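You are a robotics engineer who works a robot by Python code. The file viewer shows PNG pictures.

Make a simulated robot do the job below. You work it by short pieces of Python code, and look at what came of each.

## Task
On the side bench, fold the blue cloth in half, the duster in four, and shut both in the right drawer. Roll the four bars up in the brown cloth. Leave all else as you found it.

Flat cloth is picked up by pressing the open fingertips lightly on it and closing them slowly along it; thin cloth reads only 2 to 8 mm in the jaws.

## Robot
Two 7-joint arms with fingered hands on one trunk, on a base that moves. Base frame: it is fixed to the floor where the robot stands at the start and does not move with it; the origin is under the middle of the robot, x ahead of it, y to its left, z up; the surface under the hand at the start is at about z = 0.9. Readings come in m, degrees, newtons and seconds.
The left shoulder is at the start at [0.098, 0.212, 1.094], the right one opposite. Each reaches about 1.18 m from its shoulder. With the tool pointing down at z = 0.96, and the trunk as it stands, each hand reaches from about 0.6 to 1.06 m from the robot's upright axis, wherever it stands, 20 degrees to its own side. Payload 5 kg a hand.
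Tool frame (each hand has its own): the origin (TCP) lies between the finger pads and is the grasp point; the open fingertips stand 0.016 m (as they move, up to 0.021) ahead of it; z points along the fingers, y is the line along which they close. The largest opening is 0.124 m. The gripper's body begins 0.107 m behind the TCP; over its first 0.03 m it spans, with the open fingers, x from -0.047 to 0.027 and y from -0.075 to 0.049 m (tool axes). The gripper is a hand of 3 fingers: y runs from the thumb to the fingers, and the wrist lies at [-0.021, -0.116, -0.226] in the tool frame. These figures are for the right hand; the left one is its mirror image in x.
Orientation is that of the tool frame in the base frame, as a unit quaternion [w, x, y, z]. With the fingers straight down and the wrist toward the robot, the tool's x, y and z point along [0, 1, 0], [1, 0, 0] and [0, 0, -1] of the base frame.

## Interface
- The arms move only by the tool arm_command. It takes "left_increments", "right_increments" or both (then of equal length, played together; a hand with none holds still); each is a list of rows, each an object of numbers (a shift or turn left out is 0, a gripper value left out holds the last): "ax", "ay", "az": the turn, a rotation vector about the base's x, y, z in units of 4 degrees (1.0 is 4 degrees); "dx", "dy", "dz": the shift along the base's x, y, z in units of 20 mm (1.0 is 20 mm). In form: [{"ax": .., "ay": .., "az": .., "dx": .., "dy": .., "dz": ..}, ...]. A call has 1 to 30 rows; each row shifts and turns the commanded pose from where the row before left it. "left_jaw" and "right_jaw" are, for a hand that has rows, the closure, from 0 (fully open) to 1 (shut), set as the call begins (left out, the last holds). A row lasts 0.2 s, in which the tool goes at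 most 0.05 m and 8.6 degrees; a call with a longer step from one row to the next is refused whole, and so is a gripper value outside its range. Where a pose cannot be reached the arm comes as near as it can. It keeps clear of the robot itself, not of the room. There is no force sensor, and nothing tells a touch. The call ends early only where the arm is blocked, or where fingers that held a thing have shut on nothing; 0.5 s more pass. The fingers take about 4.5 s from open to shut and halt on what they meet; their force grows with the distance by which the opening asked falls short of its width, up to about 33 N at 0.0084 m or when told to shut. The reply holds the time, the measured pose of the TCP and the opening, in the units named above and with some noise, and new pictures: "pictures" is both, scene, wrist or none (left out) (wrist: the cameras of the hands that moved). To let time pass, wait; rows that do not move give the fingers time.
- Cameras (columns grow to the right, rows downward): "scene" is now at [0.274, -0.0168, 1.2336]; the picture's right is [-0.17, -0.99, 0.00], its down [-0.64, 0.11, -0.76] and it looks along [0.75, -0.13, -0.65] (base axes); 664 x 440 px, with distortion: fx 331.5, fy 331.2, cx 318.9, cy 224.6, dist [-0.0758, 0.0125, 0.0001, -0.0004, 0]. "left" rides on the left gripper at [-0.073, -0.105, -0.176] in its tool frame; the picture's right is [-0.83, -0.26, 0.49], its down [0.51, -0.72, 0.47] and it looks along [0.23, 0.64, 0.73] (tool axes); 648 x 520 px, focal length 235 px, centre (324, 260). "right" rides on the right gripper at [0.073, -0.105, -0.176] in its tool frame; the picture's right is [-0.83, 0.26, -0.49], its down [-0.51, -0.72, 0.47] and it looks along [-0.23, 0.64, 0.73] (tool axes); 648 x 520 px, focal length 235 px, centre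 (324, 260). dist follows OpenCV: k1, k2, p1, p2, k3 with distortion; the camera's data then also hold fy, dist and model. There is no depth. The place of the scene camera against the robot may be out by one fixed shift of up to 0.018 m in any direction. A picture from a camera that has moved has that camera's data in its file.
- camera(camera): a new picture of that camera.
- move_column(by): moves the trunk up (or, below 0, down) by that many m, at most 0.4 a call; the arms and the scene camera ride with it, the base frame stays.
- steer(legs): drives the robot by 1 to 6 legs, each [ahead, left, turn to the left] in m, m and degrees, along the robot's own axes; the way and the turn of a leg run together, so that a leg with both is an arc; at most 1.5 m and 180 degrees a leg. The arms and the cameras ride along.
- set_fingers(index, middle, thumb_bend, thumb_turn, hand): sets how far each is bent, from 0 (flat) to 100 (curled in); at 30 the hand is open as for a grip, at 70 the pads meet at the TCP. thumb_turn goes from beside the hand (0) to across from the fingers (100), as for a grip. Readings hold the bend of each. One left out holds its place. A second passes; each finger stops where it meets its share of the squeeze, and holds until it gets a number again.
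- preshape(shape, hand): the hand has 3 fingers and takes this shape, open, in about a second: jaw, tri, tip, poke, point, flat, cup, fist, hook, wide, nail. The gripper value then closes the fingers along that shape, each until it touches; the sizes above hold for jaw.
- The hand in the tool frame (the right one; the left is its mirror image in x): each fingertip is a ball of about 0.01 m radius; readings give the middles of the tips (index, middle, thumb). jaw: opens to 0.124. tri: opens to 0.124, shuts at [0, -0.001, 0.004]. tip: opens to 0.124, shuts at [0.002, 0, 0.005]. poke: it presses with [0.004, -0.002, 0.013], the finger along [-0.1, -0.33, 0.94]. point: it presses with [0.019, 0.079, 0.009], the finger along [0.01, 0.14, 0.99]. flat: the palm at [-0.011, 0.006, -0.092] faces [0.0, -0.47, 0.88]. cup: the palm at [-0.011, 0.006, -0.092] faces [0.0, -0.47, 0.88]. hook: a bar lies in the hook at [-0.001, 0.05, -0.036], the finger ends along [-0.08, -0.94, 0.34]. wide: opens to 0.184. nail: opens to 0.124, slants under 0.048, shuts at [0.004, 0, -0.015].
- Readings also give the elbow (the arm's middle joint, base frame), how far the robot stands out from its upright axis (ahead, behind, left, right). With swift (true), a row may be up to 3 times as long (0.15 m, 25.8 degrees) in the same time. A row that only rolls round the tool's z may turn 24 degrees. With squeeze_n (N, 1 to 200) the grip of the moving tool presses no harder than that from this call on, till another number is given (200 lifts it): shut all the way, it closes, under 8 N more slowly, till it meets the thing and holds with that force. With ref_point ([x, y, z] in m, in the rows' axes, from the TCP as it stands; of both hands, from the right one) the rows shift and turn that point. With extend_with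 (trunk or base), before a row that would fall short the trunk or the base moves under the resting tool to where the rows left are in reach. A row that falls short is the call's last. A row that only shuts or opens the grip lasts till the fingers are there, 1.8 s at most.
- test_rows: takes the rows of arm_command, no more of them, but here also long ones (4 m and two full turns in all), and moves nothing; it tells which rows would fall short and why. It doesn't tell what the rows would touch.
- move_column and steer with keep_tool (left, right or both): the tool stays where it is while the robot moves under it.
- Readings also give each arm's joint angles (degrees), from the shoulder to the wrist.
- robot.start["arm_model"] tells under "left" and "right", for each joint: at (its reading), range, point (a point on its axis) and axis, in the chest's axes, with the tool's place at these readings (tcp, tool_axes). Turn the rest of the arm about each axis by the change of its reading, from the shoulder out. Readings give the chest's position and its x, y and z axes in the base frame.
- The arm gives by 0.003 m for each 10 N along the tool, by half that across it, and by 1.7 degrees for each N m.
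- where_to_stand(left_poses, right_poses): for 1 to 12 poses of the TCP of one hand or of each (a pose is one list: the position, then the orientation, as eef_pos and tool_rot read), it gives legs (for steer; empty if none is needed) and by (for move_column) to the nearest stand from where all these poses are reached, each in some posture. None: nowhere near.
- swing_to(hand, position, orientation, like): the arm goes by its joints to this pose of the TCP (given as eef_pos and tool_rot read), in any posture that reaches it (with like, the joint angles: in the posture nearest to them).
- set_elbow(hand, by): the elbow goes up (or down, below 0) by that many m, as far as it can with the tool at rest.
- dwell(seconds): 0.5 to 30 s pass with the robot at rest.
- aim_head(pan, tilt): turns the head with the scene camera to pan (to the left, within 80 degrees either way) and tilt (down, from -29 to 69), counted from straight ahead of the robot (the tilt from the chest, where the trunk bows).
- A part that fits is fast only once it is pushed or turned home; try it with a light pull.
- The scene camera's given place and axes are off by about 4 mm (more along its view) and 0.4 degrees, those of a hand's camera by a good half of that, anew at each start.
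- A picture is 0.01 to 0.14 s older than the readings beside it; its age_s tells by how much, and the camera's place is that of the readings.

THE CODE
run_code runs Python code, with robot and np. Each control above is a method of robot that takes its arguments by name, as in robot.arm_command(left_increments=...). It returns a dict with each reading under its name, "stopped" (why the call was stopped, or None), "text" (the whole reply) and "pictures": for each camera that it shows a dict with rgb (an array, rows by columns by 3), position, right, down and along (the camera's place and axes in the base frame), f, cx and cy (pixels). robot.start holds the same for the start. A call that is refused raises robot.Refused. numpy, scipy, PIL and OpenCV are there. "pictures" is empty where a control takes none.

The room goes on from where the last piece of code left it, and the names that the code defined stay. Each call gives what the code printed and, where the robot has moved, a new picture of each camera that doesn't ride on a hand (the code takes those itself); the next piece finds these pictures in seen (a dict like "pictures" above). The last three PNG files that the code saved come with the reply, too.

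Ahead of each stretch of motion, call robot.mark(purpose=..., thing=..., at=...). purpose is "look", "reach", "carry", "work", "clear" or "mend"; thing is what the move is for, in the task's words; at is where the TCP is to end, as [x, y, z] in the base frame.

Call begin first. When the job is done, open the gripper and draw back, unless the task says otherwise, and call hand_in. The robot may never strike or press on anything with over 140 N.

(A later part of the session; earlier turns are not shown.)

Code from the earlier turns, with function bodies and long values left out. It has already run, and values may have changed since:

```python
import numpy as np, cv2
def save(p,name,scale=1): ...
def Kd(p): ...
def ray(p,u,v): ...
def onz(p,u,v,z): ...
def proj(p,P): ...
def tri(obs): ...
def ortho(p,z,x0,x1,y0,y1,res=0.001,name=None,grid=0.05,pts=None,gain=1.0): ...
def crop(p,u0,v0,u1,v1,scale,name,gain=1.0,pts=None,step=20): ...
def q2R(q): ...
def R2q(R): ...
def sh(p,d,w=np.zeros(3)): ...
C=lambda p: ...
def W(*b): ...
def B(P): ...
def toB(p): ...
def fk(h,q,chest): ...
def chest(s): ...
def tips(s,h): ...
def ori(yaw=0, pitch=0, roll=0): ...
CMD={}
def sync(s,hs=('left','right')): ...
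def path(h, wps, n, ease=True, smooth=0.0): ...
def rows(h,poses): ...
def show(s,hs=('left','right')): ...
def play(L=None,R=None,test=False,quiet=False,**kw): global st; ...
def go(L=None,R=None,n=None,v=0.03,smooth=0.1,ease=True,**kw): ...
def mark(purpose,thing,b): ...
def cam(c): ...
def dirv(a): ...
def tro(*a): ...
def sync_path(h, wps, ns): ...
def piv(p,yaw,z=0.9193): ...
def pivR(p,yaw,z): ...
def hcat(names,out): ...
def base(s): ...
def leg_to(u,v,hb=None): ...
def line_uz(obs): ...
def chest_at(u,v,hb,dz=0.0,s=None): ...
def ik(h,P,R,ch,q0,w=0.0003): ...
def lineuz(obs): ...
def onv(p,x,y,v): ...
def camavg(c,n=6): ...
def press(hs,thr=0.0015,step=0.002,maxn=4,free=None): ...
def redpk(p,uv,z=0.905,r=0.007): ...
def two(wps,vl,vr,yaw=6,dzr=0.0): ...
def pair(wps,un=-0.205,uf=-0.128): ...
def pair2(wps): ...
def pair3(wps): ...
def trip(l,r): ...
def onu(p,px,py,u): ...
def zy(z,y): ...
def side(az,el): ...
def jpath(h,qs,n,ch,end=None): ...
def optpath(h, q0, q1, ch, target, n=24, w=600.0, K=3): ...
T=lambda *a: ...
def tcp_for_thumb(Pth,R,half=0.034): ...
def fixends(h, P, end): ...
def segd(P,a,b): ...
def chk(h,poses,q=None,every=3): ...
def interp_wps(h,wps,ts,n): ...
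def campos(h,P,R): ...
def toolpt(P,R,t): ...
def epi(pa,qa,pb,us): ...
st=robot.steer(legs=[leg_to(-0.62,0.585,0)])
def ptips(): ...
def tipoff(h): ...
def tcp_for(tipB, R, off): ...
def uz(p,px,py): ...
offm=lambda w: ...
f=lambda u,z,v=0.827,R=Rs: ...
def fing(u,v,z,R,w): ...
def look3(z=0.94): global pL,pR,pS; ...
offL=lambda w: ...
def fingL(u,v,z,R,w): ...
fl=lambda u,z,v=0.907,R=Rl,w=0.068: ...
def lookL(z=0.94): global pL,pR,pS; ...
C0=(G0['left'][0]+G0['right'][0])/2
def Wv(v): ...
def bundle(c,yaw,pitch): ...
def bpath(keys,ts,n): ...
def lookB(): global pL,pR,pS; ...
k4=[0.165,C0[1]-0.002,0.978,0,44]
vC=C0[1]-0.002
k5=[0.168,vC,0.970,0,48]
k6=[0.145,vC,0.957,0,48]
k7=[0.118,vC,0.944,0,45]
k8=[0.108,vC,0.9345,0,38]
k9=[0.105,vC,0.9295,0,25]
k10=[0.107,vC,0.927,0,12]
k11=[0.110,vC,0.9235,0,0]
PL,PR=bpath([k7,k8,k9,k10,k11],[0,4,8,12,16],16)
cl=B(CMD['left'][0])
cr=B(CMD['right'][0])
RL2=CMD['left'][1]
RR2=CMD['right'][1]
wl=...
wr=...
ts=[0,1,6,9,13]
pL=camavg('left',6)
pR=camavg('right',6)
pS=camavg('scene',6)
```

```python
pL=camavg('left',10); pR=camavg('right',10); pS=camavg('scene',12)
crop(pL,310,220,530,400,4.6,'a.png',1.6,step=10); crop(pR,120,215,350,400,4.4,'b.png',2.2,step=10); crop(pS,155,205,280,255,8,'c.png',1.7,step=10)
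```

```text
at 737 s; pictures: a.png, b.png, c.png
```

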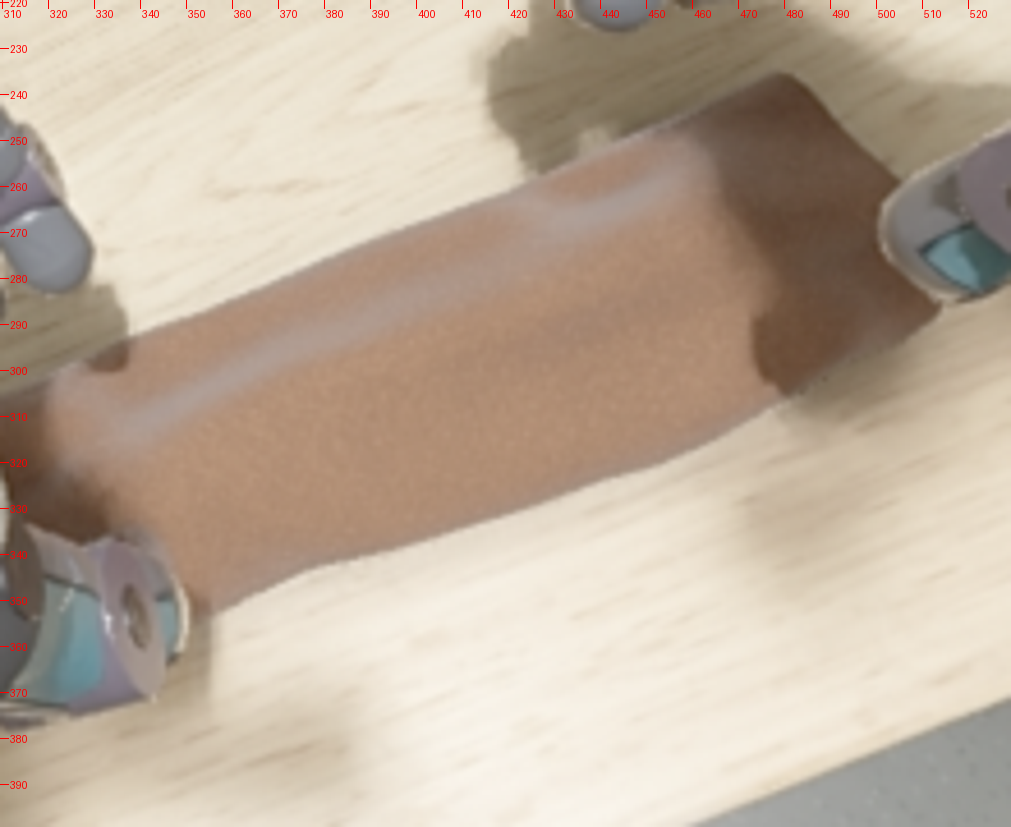

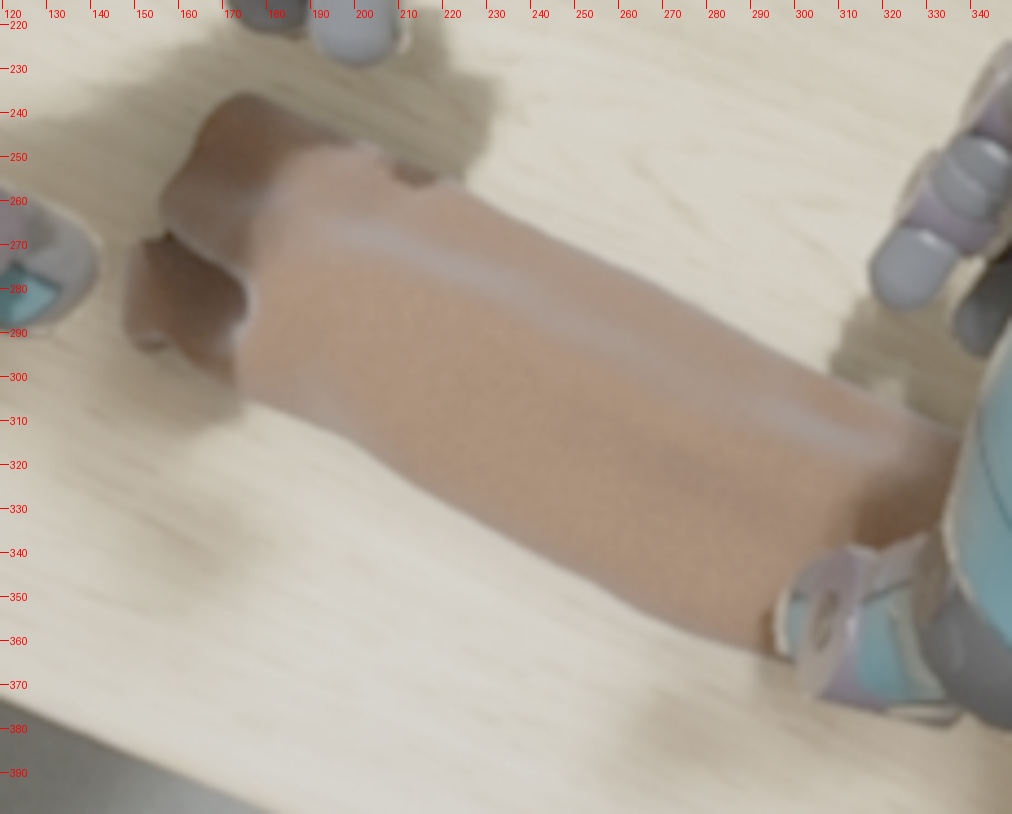

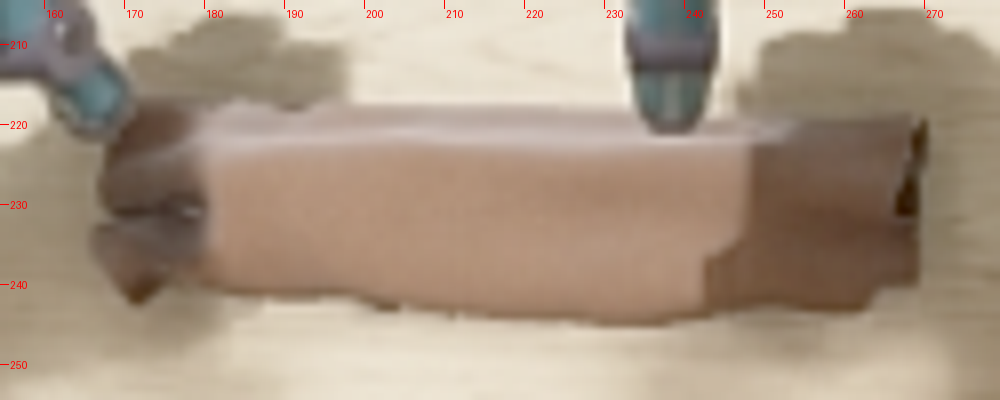

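```python
tl=B(tips(st,'left')[2]); tr=B(tips(st,'right')[2]); print(proj(pS,tl),proj(pS,tr))
print('bench edge in scene',onz(pS,215,269.3,0.9))
for n,px in (('far sil',(215,217.7)),('grey band',(215,221.5)),('near sil',(215,244))):
    print(n,[np.round(onz(pS,*px,z),3) for z in (0.90,0.92,0.94)])
for n,px in (('far sil',(395,270)),('grey band',(400,284)),('near sil',(420,331))):
    print(n,[np.round(onz(pL,*px,z),3) for z in (0.90,0.92,0.94)])
ortho(pS,0.915,0.02,0.20,0.68,0.98,0.0003,'a.png',grid=0.02,gain=1.4)
ortho(pS,0.90,-0.04,0.30,0.60,1.05,0.0005,'b.png',grid=0.02,gain=1.2)
```

```text
[166.888 214.783] [235.339 213.908]
bench edge in scene [-0.002  0.807  0.9  ]
far sil [array([0.16 , 0.843, 0.9  ]), array([0.139, 0.834, 0.92 ]), array([0.119, 0.825, 0.94 ])]
grey band [array([0.146, 0.84 , 0.9  ]), array([0.126, 0.831, 0.92 ]), array([0.106, 0.822, 0.94 ])]
near sil [array([0.072, 0.823, 0.9  ]), array([0.054, 0.815, 0.92 ]), array([0.036, 0.807, 0.94 ])]
far sil [array([0.157, 0.808, 0.9  ]), array([0.147, 0.813, 0.92 ]), array([0.138, 0.817, 0.94 ])]
grey band [array([0.135, 0.812, 0.9  ]), array([0.128, 0.816, 0.92 ]), array([0.12 , 0.821, 0.94 ])]
near sil [array([0.073, 0.821, 0.9  ]), array([0.07 , 0.824, 0.92 ]), array([0.066, 0.828, 0.94 ])]
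at 737 s; pictures: a.png, b.png
```

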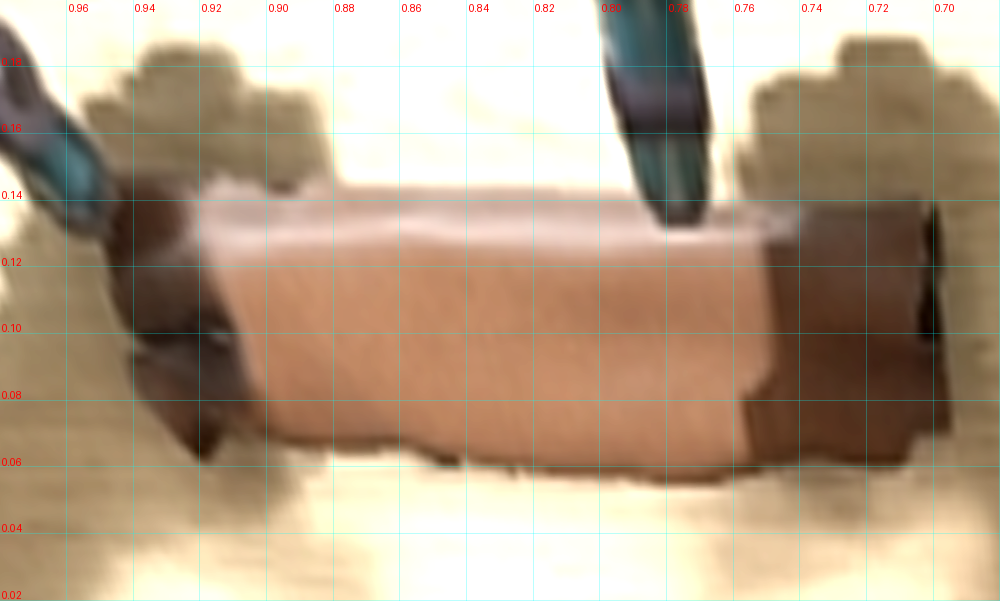

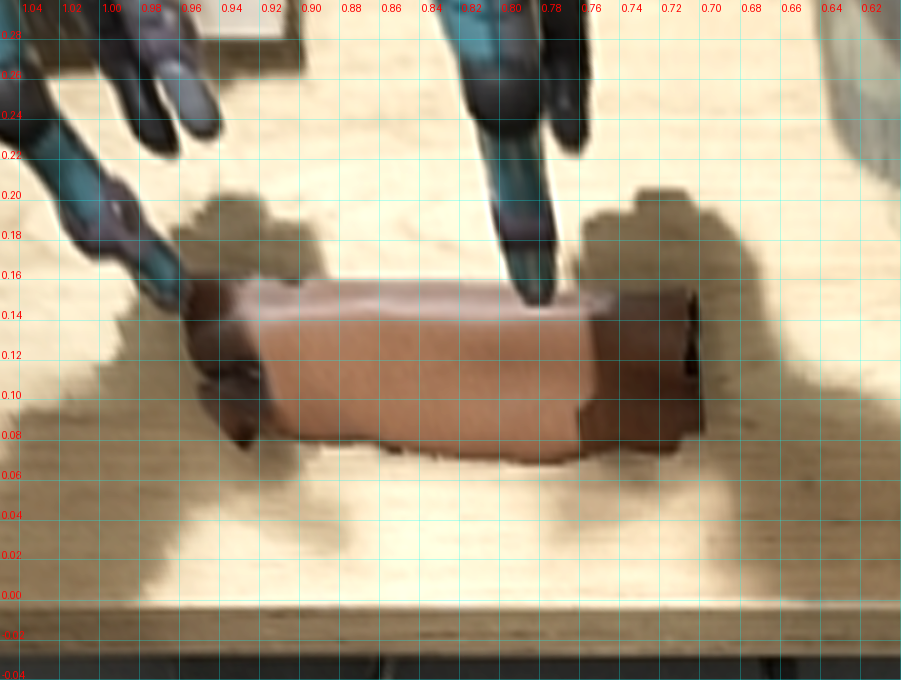

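```python
RLp=ori(-15,-22,-2); RRp=ori(12,-22,3)
iL=np.array([-0.009,0.010+0.028,0.005]); iR=np.array([0.009,0.010+0.028,0.005])
pl=lambda u,z,v=0.882:(tcp_for((u,v,z),RLp,iL)+[0.0005,0.0008,-0.0006],RLp)
pr=lambda u,z,v=0.778:(tcp_for((u,v,z),RRp,iR)+[0.0025,0.0004,-0.001],RRp)
wl=[pl(0.171,0.955),pl(0.171,0.925),pl(0.168,0.9135),pl(0.144,0.9135)]
wr=[pr(0.166,0.955),pr(0.166,0.925),pr(0.163,0.9135),pr(0.139,0.9135)]
ts=[0,5,8,10,17]
PL=interp_wps('left',wl,ts,17); PR=interp_wps('right',wr,ts,17)
print([round(float(np.linalg.norm(campos('left',B(a[0]),a[1])-campos('right',B(b[0]),b[1]))),3) for a,b in zip(PL,PR)])
chk('left',PL,every=6); chk('right',PR,every=6)
play(L=PL,R=PR,test=True)
```

```text
[0.079, 0.067, 0.054, 0.04, 0.025, 0.025, 0.025, 0.025, 0.025, 0.025, 0.025, 0.025, 0.025, 0.025, 0.025, 0.025, 0.025]
l [0.142 0.9   0.963] [ 71.  45. -50.  85.  63. -85.  15.] 0.0 elb [-0.273  1.117  1.155] wr [0.127 0.935 1.215] bottle 0.518
l [0.132 0.9   0.931] [ 68.  46. -51.  85.  62. -82.  15.] 0.0 elb [-0.284  1.12   1.143] wr [0.117 0.935 1.183] bottle 0.523
l [0.115 0.9   0.931] [ 67.  48. -51.  89.  62. -82.  17.] 0.0 elb [-0.296  1.131  1.143] wr [0.1   0.935 1.183] bottle 0.524
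r [0.138 0.762 0.962] [ 88.   6. -78.  70.  60. -82.  51.] 0.0 elb [-0.122  0.355  1.201] wr [0.122 0.725 1.214] bottle 0.203
r [0.128 0.762 0.931] [ 86.   7. -79.  71.  59. -80.  52.] 0.0 elb [-0.127  0.352  1.184] wr [0.112 0.725 1.182] bottle 0.201
r [0.111 0.762 0.931] [ 85.   8. -79.  74.  58. -81.  54.] 0.0 elb [-0.129  0.343  1.18 ] wr [0.095 0.725 1.182] bottle 0.203
every row is in reach
left fingertips at the last pose, as now bent (base frame): [[0.732, 0.407, 0.913], [0.742, 0.429, 0.912], [0.672, 0.445, 0.942]]
right fingertips at the last pose, as now bent (base frame): [[0.711, 0.304, 0.914], [0.711, 0.281, 0.913], [0.64, 0.293, 0.943]]
at 737 s; pictures: scene
```

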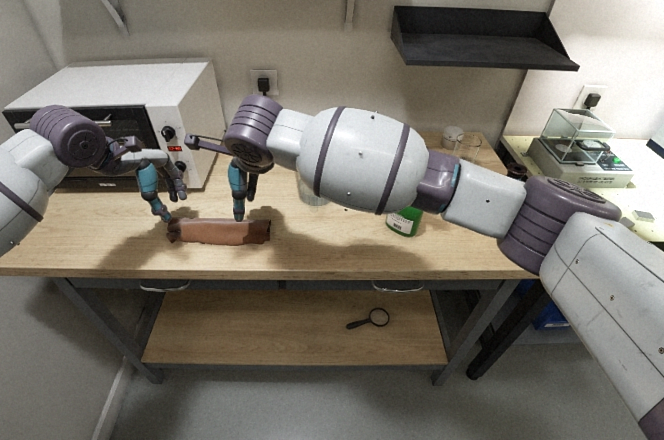

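```python
RRp=ori(-3,-22,0)
pr=lambda u,z,v=0.830: fing(u,v,z,RRp,0.056)
wl=[((0.03,0.955,1.005),ori(-6,14,-8)),((-0.035,0.985,0.975),ori(-12,38,-2))]
wr=[(B(CMD['right'][0])+[0.008,0.012,0.0],ori(1,-10,10)),pr(0.170,0.965)]
PL=interp_wps('left',wl,[0,6,12],12); PR=interp_wps('right',wr,[0,5,12],12)
print([round(float(np.linalg.norm(campos('left',B(a[0]),a[1])-campos('right',B(b[0]),b[1]))),3) for a,b in zip(PL,PR)])
chk('left',PL,every=4); chk('right',PR,every=6)
mark('reach','brown cloth with the four bars',wr[-1][0])
play(L=PL,R=PR)
pL=camavg('left',10); pR=camavg('right',6); pS=camavg('scene',6)
print(pL['position'],pR['position'])
a=proj(pL,(0.1,0.93,0.91)).astype(int); b=proj(pL,(0.1,0.70,0.91)).astype(int); print(a,b)
crop(pL,a[0]-35,b[1]-35,b[0]+30,a[1]+40,5,'a.png',1.5,step=10)
ortho(pR,0.915,0.02,0.20,0.68,0.98,0.0003,'b.png',grid=0.02,gain=1.9)
```

```text
[0.098, 0.113, 0.133, 0.156, 0.18, 0.205, 0.232, 0.26, 0.289, 0.319, 0.349, 0.378]
l [0.055 0.938 1.003] [ 45.  70. -37. 115.  54. -51.  40.] 0.0 elb [-0.461  1.239  1.196] wr [-0.083  1.009  1.205] bottle 0.560
l [0.008 0.965 0.995] [ 25.  83. -30. 123.  24. -28.  65.] 0.0001 elb [-0.533  1.27   1.271] wr [-0.174  1.036  1.157] bottle 0.596
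l [-0.035  0.985  0.975] [-20.  69.  10. 125. -14. -16.  79.] 0.0 elb [-0.643  1.246  1.183] wr [-0.254  1.061  1.081] bottle 0.630
r [0.12  0.78  0.996] [ 86.  10. -77.  84.  49. -82.  74.] 0.0 elb [-0.127  0.321  1.192] wr [0.052 0.724 1.235] bottle 0.213
r [0.14  0.835 0.983] [ 90.  -4. -77.  61.  56. -87.  65.] 0.0 elb [-0.121  0.441  1.219] wr [0.116 0.815 1.235] bottle 0.254
left B [-0.035  0.984  0.975] err [-0.311 -1.258  0.1  ] deg 0.3 w 0.0566 q [-2.2, 93.0, -22.8, 124.5, -53.9, -32.0, 134.4] elb [-0.541  1.275  1.341]
right B [0.138 0.834 0.983] err [-1.81  -0.828  0.629] deg 0.4 w 0.0566 q [91.3, -3.9, -80.0, 60.7, 58.6, -86.5, 66.0] elb [-0.119  0.438  1.229]
[-0.238  0.959  1.051] [0.112 0.91  1.186]
[366 291] [494 211]
at 740 s; pictures: scene, a.png, b.png
```

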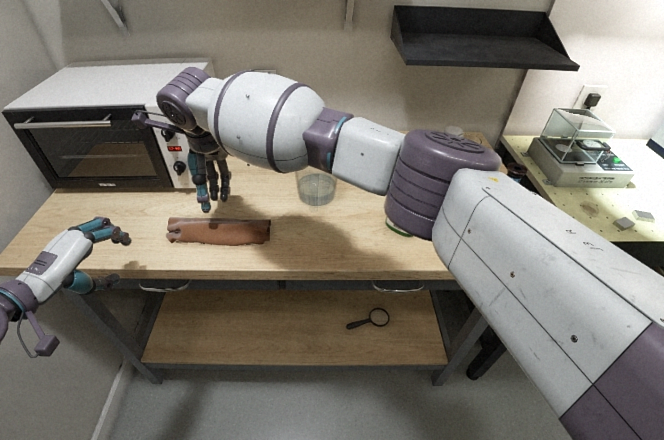

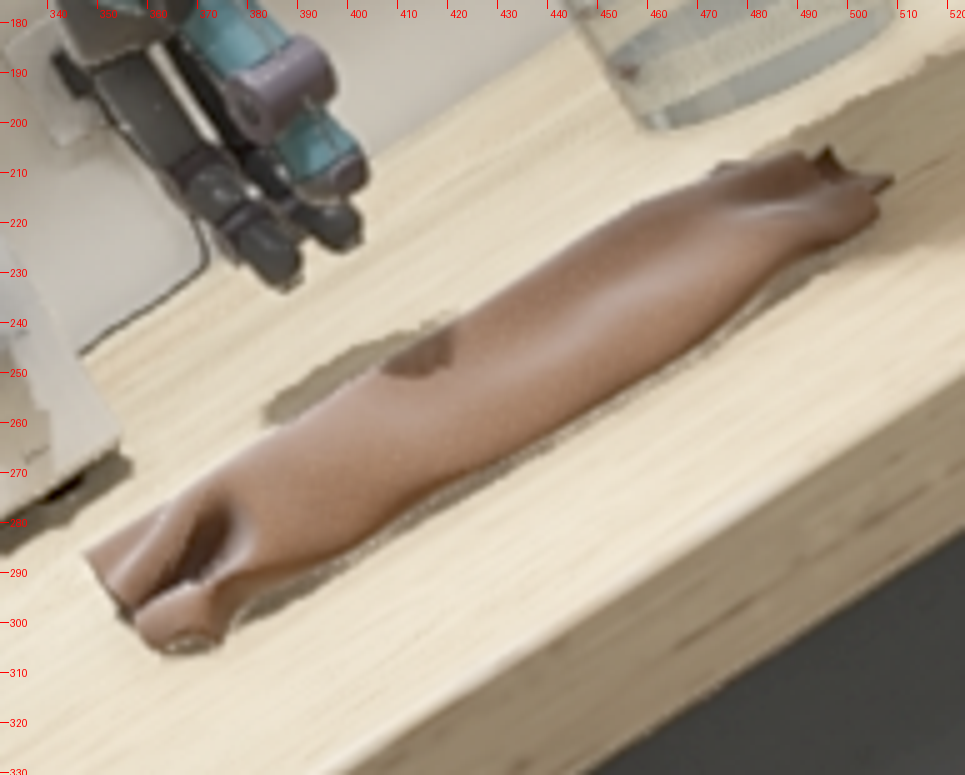

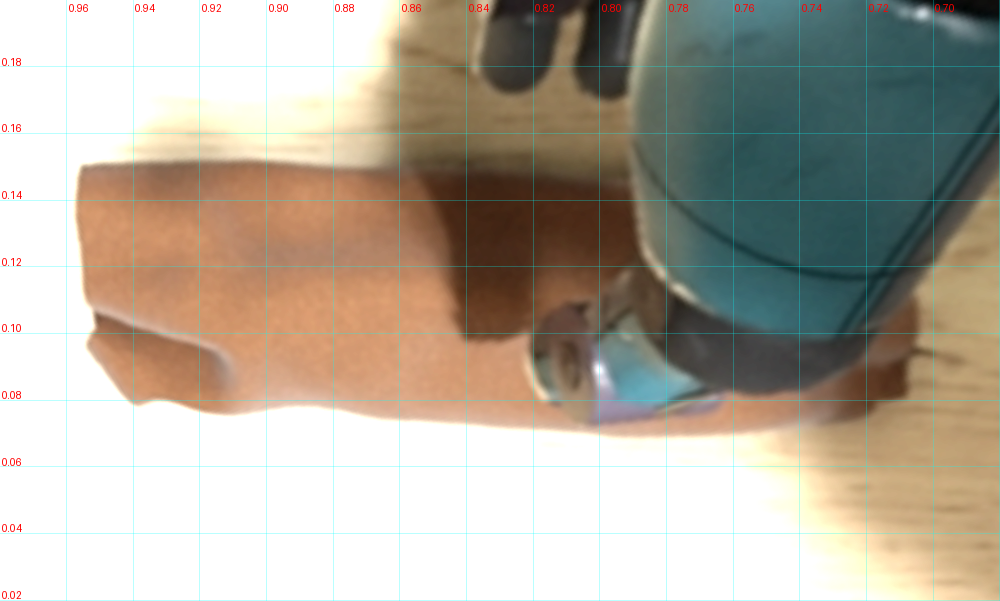

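```python
for px in ((380,268),(410,248),(440,229),(460,216)):
    print(px,[np.round(onu(pL,*px,u),3) for u in (0.105,0.12,0.14)])
for px in ((400,283),(435,265),(470,244)):
    print('low',px,[np.round(onu(pL,*px,u),3) for u in (0.07,0.08,0.09)])
print([np.round(proj(pL,B(t)),1) for t in tips(st,'right')])
```

```text
(380, 268) [array([0.105, 0.893, 0.929]), array([0.12 , 0.891, 0.924]), array([0.14 , 0.887, 0.917])]
(410, 248) [array([0.105, 0.838, 0.931]), array([0.12 , 0.833, 0.925]), array([0.14 , 0.826, 0.918])]
(440, 229) [array([0.105, 0.784, 0.931]), array([0.12 , 0.777, 0.925]), array([0.14 , 0.766, 0.918])]
(460, 216) [array([0.105, 0.748, 0.931]), array([0.12 , 0.739, 0.926]), array([0.14 , 0.726, 0.919])]
low (400, 283) [array([0.07 , 0.887, 0.907]), array([0.08 , 0.884, 0.903]), array([0.09 , 0.882, 0.898])]
low (435, 265) [array([0.07 , 0.831, 0.902]), array([0.08 , 0.827, 0.897]), array([0.09 , 0.823, 0.892])]
low (470, 244) [array([0.07 , 0.774, 0.901]), array([0.08 , 0.768, 0.896]), array([0.09 , 0.762, 0.891])]
[array([383.1, 229.1]), array([394.1, 222.2]), array([392.5, 210.7])]
at 740 s; pictures: none, as the robot has not moved
```

```python
wr=[pr(0.170,0.925),pr(0.167,0.9135),pr(0.143,0.9135)]
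PR=interp_wps('right',wr,[0,4,6,13],13)
mark('work','brown cloth with the four bars',wr[-1][0])
play(R=PR)
ptips()
def lookC():
    global pL,pR,pS
    pL=camavg('left',8); pR=camavg('right',6); pS=camavg('scene',6)
    crop(pL,331,176,524,331,5,'a.png',1.5,step=10)
    ortho(pR,0.915,0.02,0.20,0.68,0.98,0.0003,'b.png',grid=0.02,gain=1.9); crop(pS,145,185,290,265,7,'c.png',1.4)
lookC()
```

```text
right B [0.112 0.835 0.932] err [-1.329 -0.537  1.229] deg 0.3 w 0.0566 q [89.3, -2.2, -84.9, 64.7, 58.8, -83.1, 70.5] elb [-0.122  0.426  1.21 ]
left [array([-0.005,  0.968,  0.993]), array([0.001, 0.991, 0.994]), array([-0.063,  0.989,  0.948])]
right [array([0.145, 0.841, 0.913]), array([0.143, 0.818, 0.914]), array([0.074, 0.837, 0.944])]
at 743 s; pictures: scene, a.png, b.png, c.png
```

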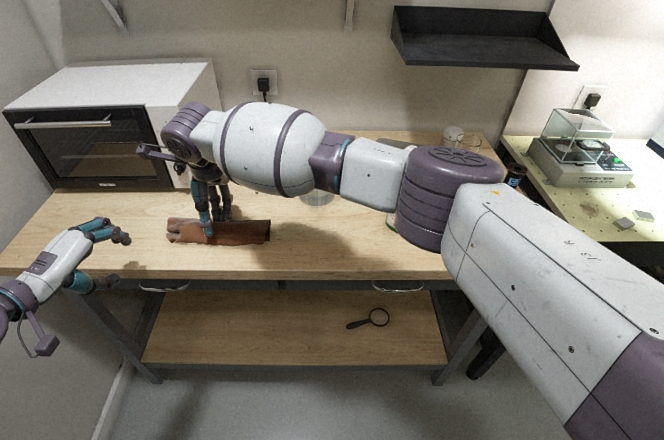

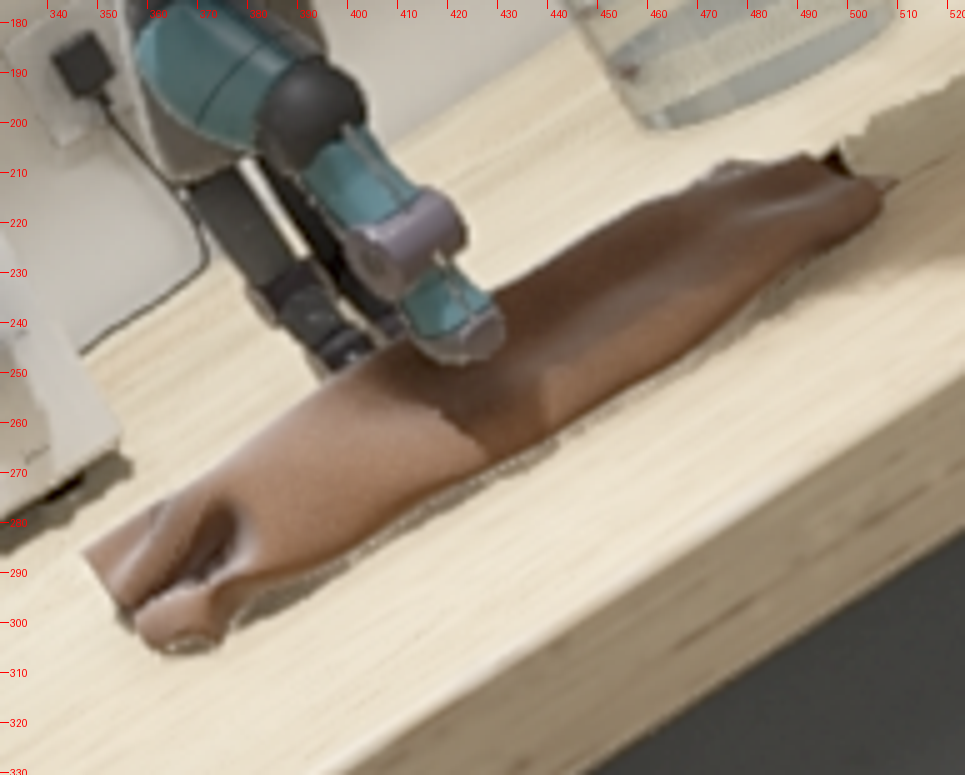

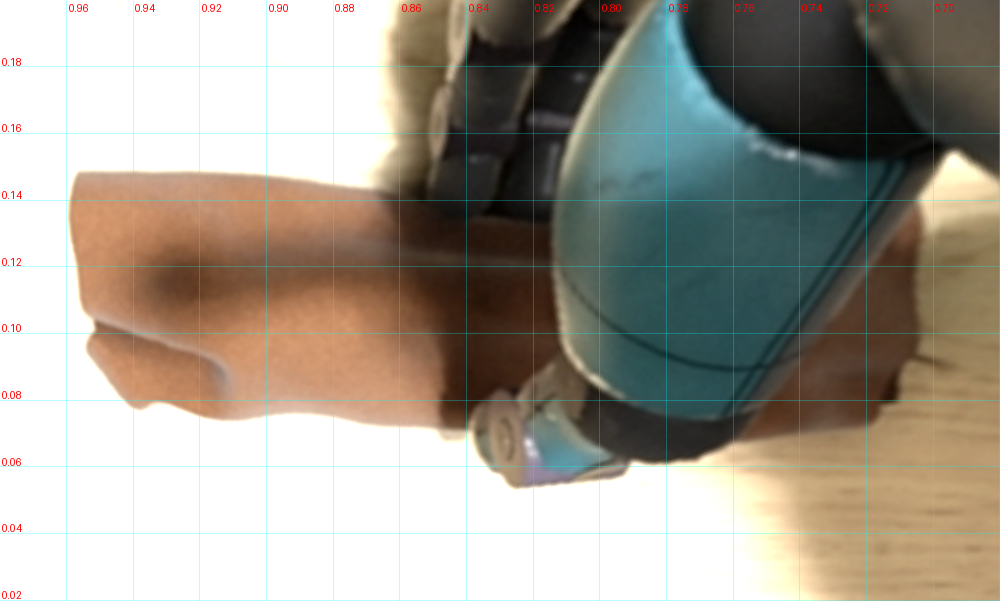

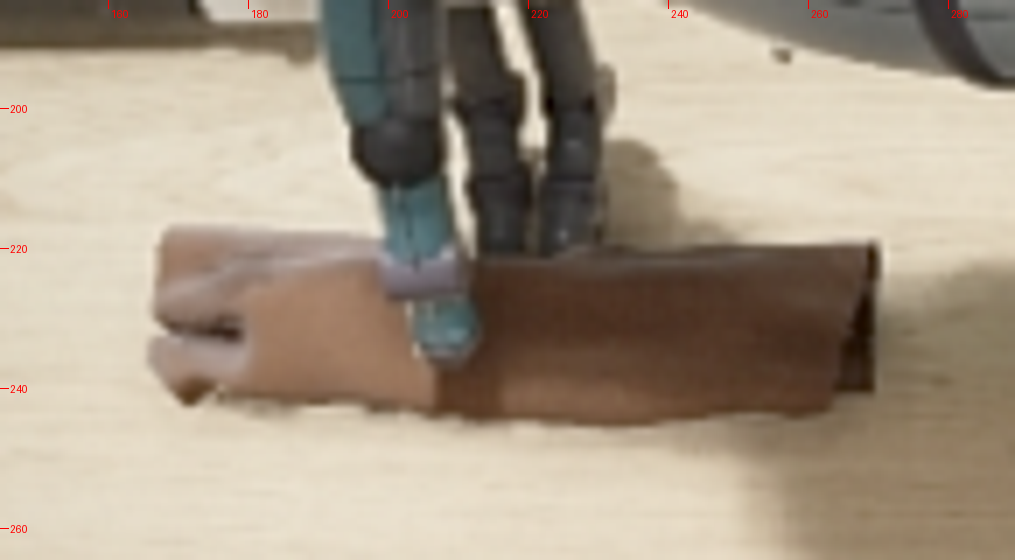

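```python
PR=interp_wps('right',[pr(0.131,0.9135)],[0,5],5)
play(R=PR)
ptips()
lookC()
```

```text
right B [0.099 0.835 0.932] err [-2.086 -0.662  0.729] deg 0.2 w 0.0561 q [89.5, -1.4, -85.9, 67.3, 59.3, -83.3, 72.4] elb [-0.121  0.419  1.211]
left [array([-0.005,  0.968,  0.993]), array([0.001, 0.991, 0.994]), array([-0.063,  0.989,  0.948])]
right [array([0.132, 0.841, 0.912]), array([0.131, 0.818, 0.913]), array([0.062, 0.836, 0.943])]
at 745 s; pictures: scene, a.png, b.png, c.png
```

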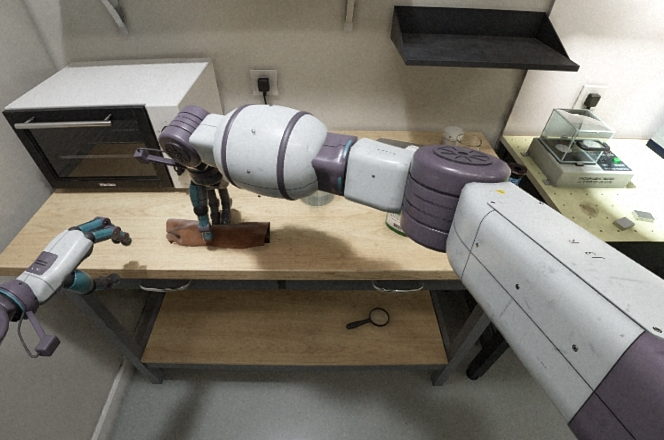

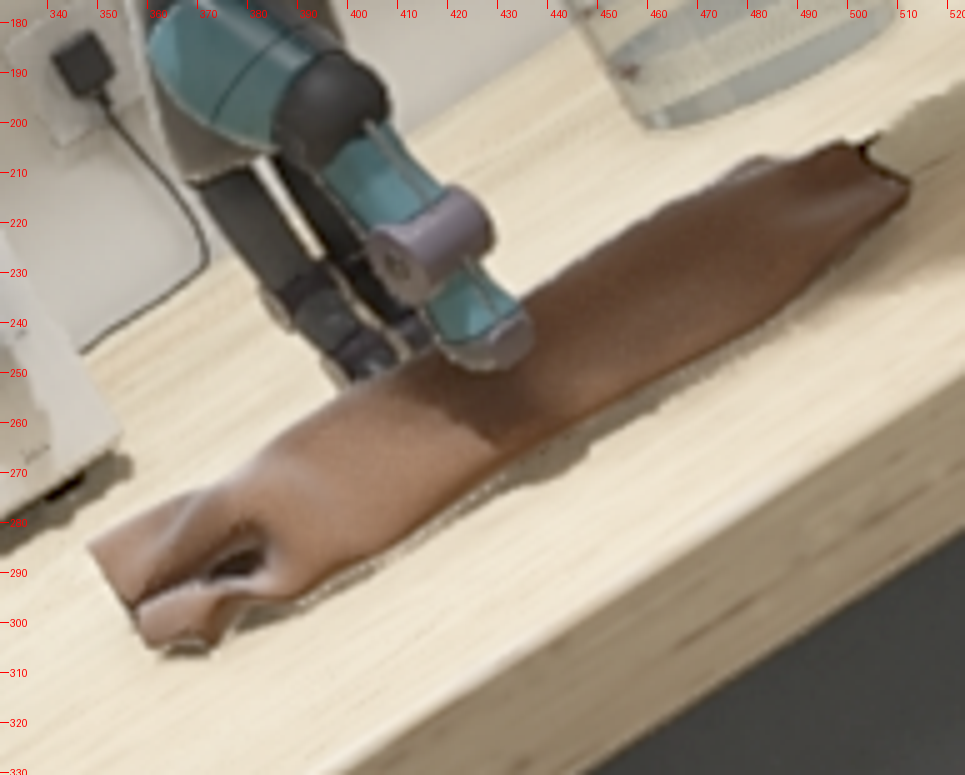

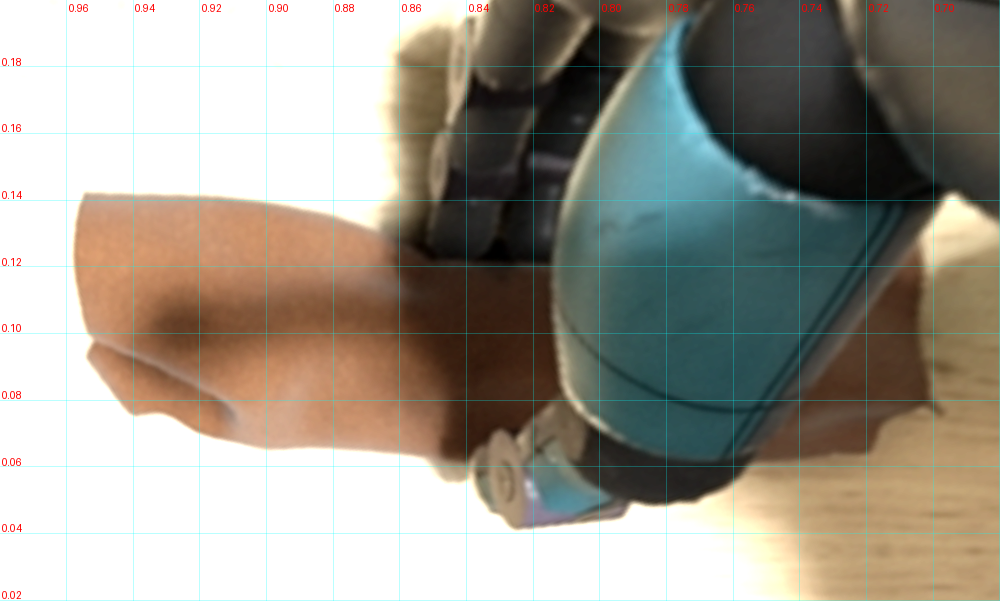

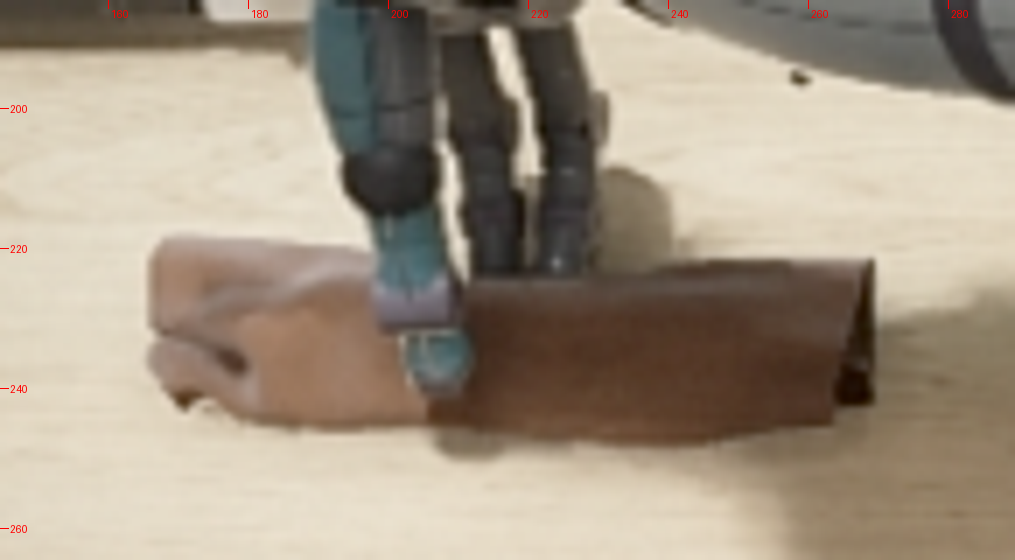

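```python
PR=interp_wps('right',[pr(0.117,0.9135)],[0,6],6)
play(R=PR)
lookC()
```

```text
right B [0.086 0.834 0.931] err [-0.99  -1.116  0.329] deg 0.2 w 0.0554 q [89.1, -0.6, -86.0, 70.1, 58.7, -84.1, 74.2] elb [-0.121  0.412  1.208]
at 746 s; pictures: scene, a.png, b.png, c.png
```

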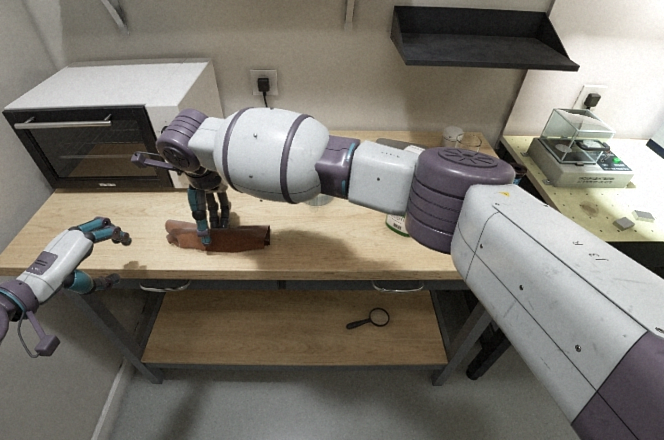

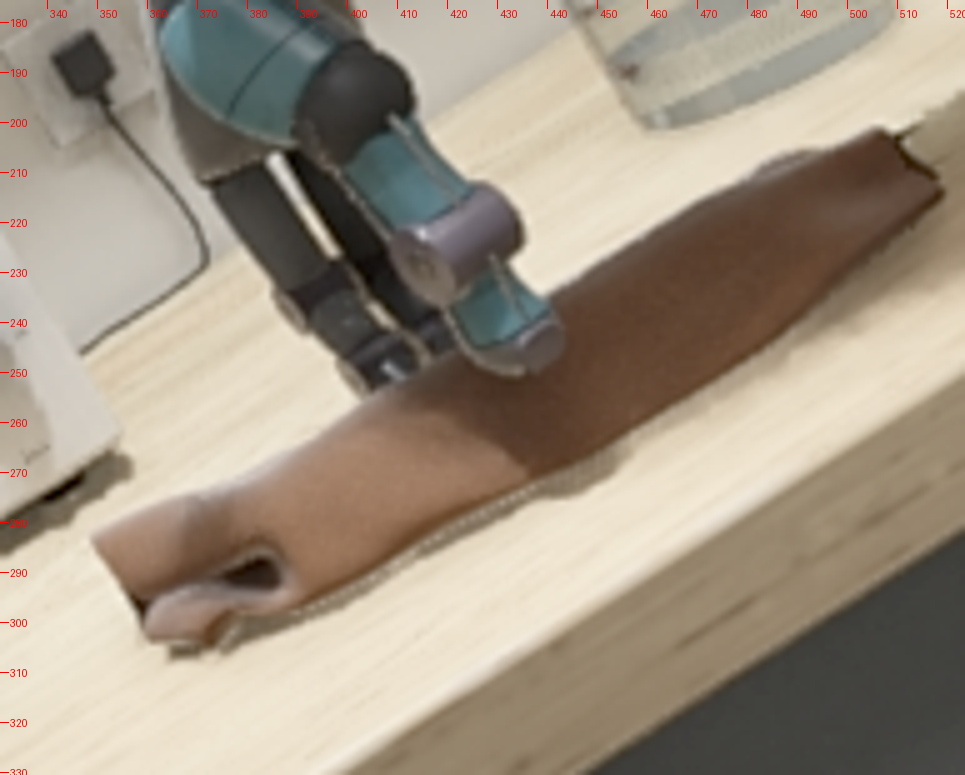

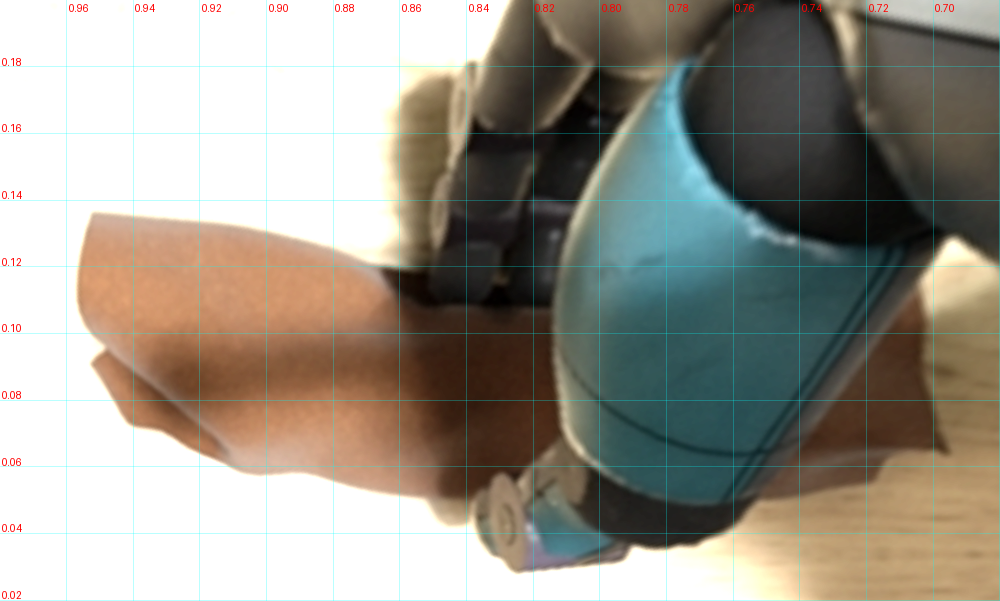

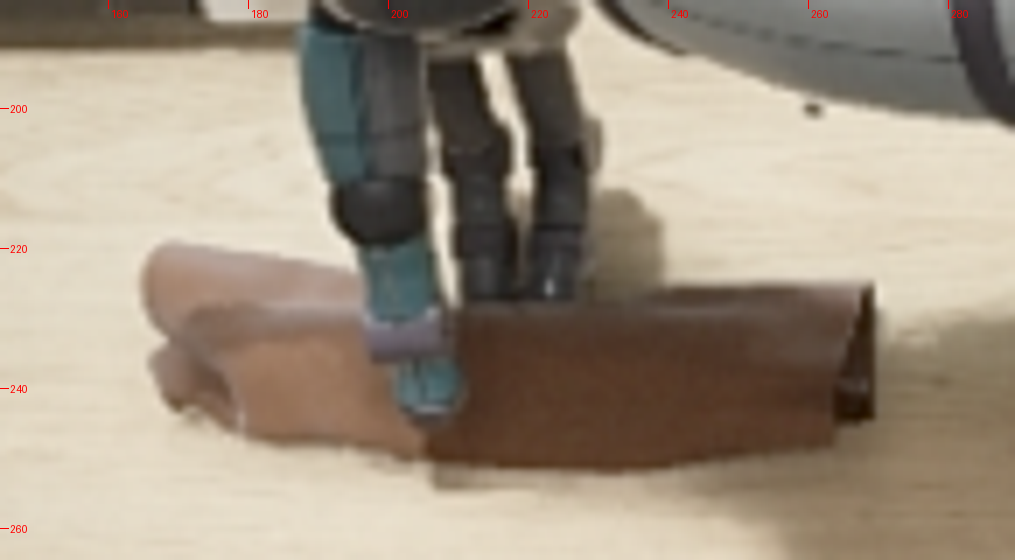

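```python
wr=[pr(0.128,0.921),pr(0.134,0.965),((0.085,0.735,1.03),ori(4,-14,6))]
PR=path('right',wr,11,smooth=0.08)
chk('right',PR,every=4)
mark('clear','brown cloth with the four bars',wr[-1][0])
play(R=PR)
pL=camavg('left',8); pR=camavg('right',8); pS=camavg('scene',8)
print(pR['position'])
crop(pL,331,176,534,331,5,'a.png',1.5,step=10)
ortho(pR,0.915,0.0,0.18,0.68,0.98,0.0003,'b.png',grid=0.02,gain=1.9); crop(pS,145,195,290,275,7,'c.png',1.4)
```

```text
r [0.103 0.833 0.979] [ 92.  -1. -84.  69.  61. -86.  72.] 0.0 elb [-0.114  0.414  1.234] wr [0.079 0.813 1.232] bottle 0.246
r [0.091 0.769 1.014] [ 93.  11. -82.  85.  59. -84.  74.] 0.0 elb [-0.115  0.318  1.239] wr [0.046 0.73  1.261] bottle 0.223
r [0.085 0.735 1.03 ] [ 93.  16. -82.  92.  58. -83.  73.] 0.0 elb [-0.122  0.271  1.241] wr [0.03  0.686 1.273] bottle 0.222
right B [0.083 0.735 1.032] err [-2.435 -0.212  1.5  ] deg 0.2 w 0.055 q [92.4, 16.3, -81.2, 92.7, 57.7, -83.2, 73.6] elb [-0.123  0.271  1.24 ]
[0.023 0.785 1.234]
at 749 s; pictures: scene, a.png, b.png, c.png
```

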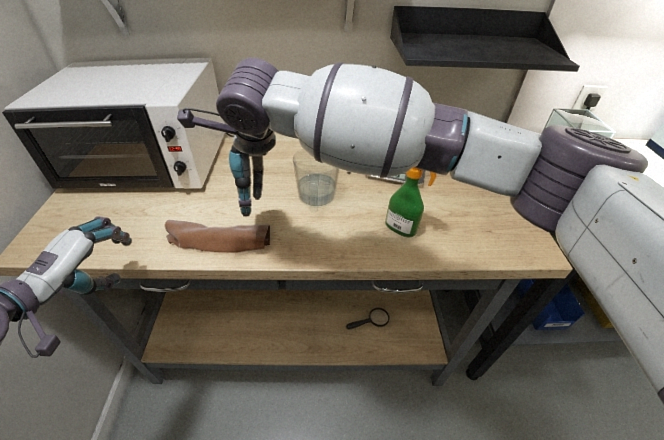

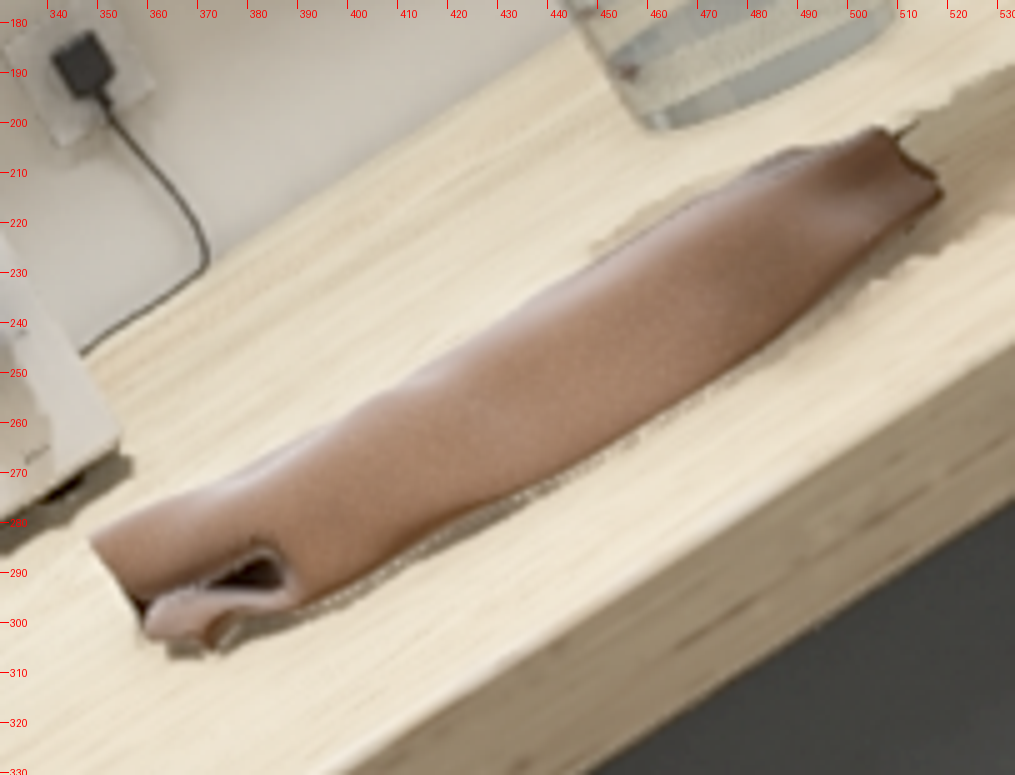

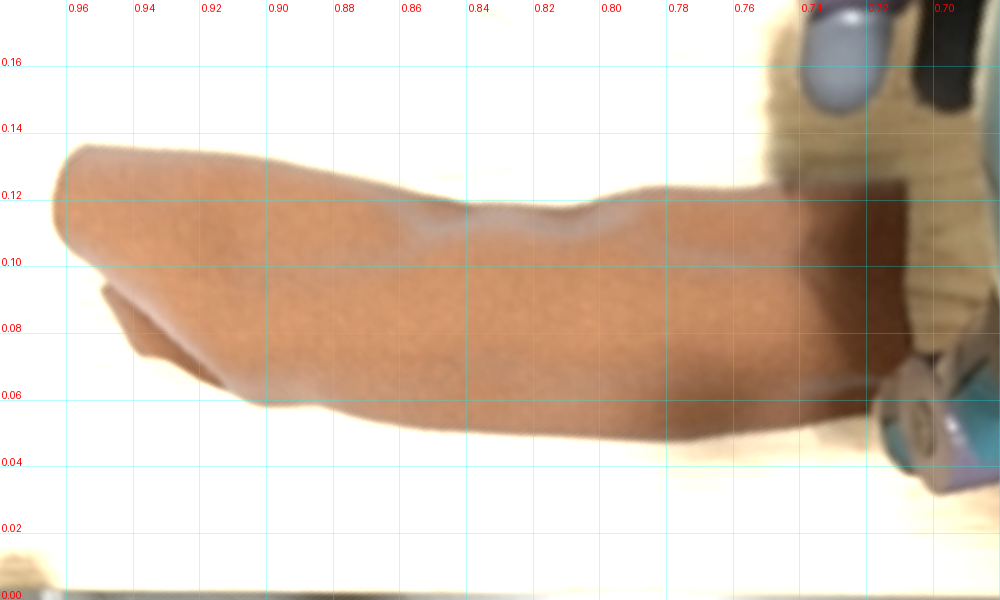

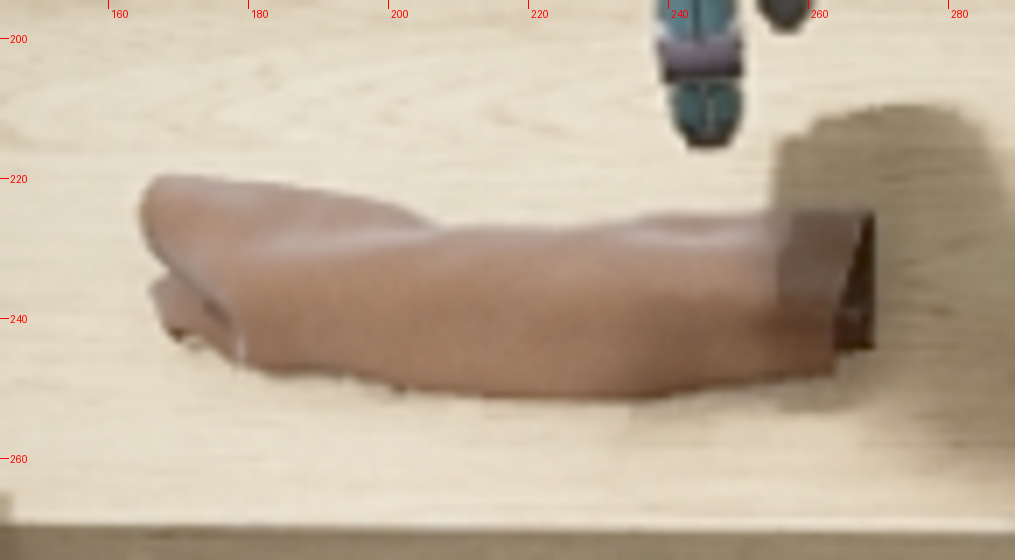

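```python
wr=[((0.02,0.715,1.06),ori(8,6,8)),((-0.08,0.70,1.07),ori(14,34,8))]
wl=[((-0.06,0.985,1.03),ori(-10,36,-2))]
PR=path('right',wr,13,smooth=0.1); PL=path('left',wl,13)
chk('right',PR,every=5); chk('left',PL,every=7)
play(L=PL,R=PR,test=True)
```

```text
r [0.03  0.718 1.055] [ 91.  24. -84. 113.  40. -82.  84.] 0.0 elb [-0.142  0.212  1.234] wr [-0.09   0.65   1.269] bottle 0.257
r [-0.049  0.705  1.067] [ 87.  29. -91. 132.   9. -86.  92.] 0.0 elb [-0.168  0.172  1.202] wr [-0.233  0.61   1.216] bottle 0.297
r [-0.08  0.7   1.07] [ 85.  30. -96. 137.  -5. -88.  94.] 0.0 elb [-0.178  0.165  1.185] wr [-0.28   0.596  1.188] bottle 0.311
l [-0.049  0.985  1.005] [ -0. 101. -27. 129. -51. -37. 138.] 0.0 elb [-0.524  1.269  1.407] wr [-0.267  1.057  1.115] bottle 0.627
l [-0.06   0.985  1.03 ] [  2. 107. -30. 132. -49. -40. 140.] 0.0 elb [-0.518  1.259  1.453] wr [-0.277  1.053  1.144] bottle 0.626
every row is in reach
left fingertips at the last pose, as now bent (base frame): [[0.576, 0.522, 1.048], [0.585, 0.544, 1.048], [0.52, 0.551, 1.004]]
right fingertips at the last pose, as now bent (base frame): [[0.511, 0.276, 1.089], [0.515, 0.253, 1.086], [0.449, 0.263, 1.046]]
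at 749 s; pictures: scene
```

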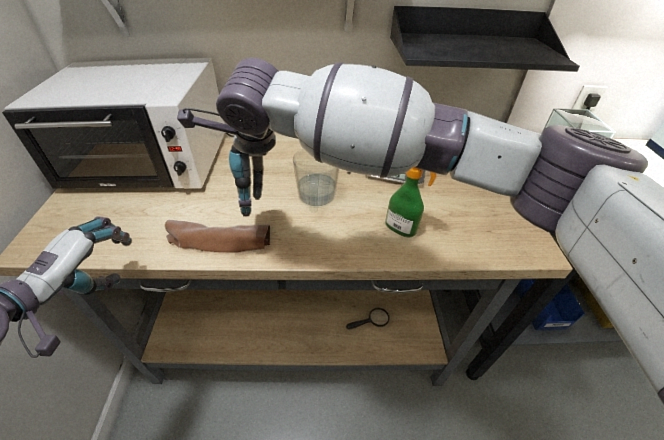

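```python
mark('clear','brown cloth with the four bars',(-0.08,0.70,1.07))
play(L=PL,R=PR,left_jaw=0,right_jaw=0)
pL=camavg('left',6); pR=camavg('right',6); pS=camavg('scene',6)
save(pS,'a.png',1.6); save(pR,'b.png',1.6); save(pL,'c.png',1.6)
```

```text
left B [-0.061  0.983  1.031] err [-0.578 -1.77   0.8  ] deg 0.0 w 0.1217 q [2.4, 107.1, -29.8, 132.2, -48.2, -39.7, 140.1] elb [-0.518  1.259  1.454]
right B [-0.083  0.699  1.071] err [-2.551 -0.585  0.6  ] deg 0.3 w 0.1231 q [86.3, 29.7, -97.0, 137.6, -4.5, -88.2, 95.1] elb [-0.174  0.165  1.193]
at 753 s; pictures: scene, a.png, b.png, c.png
```

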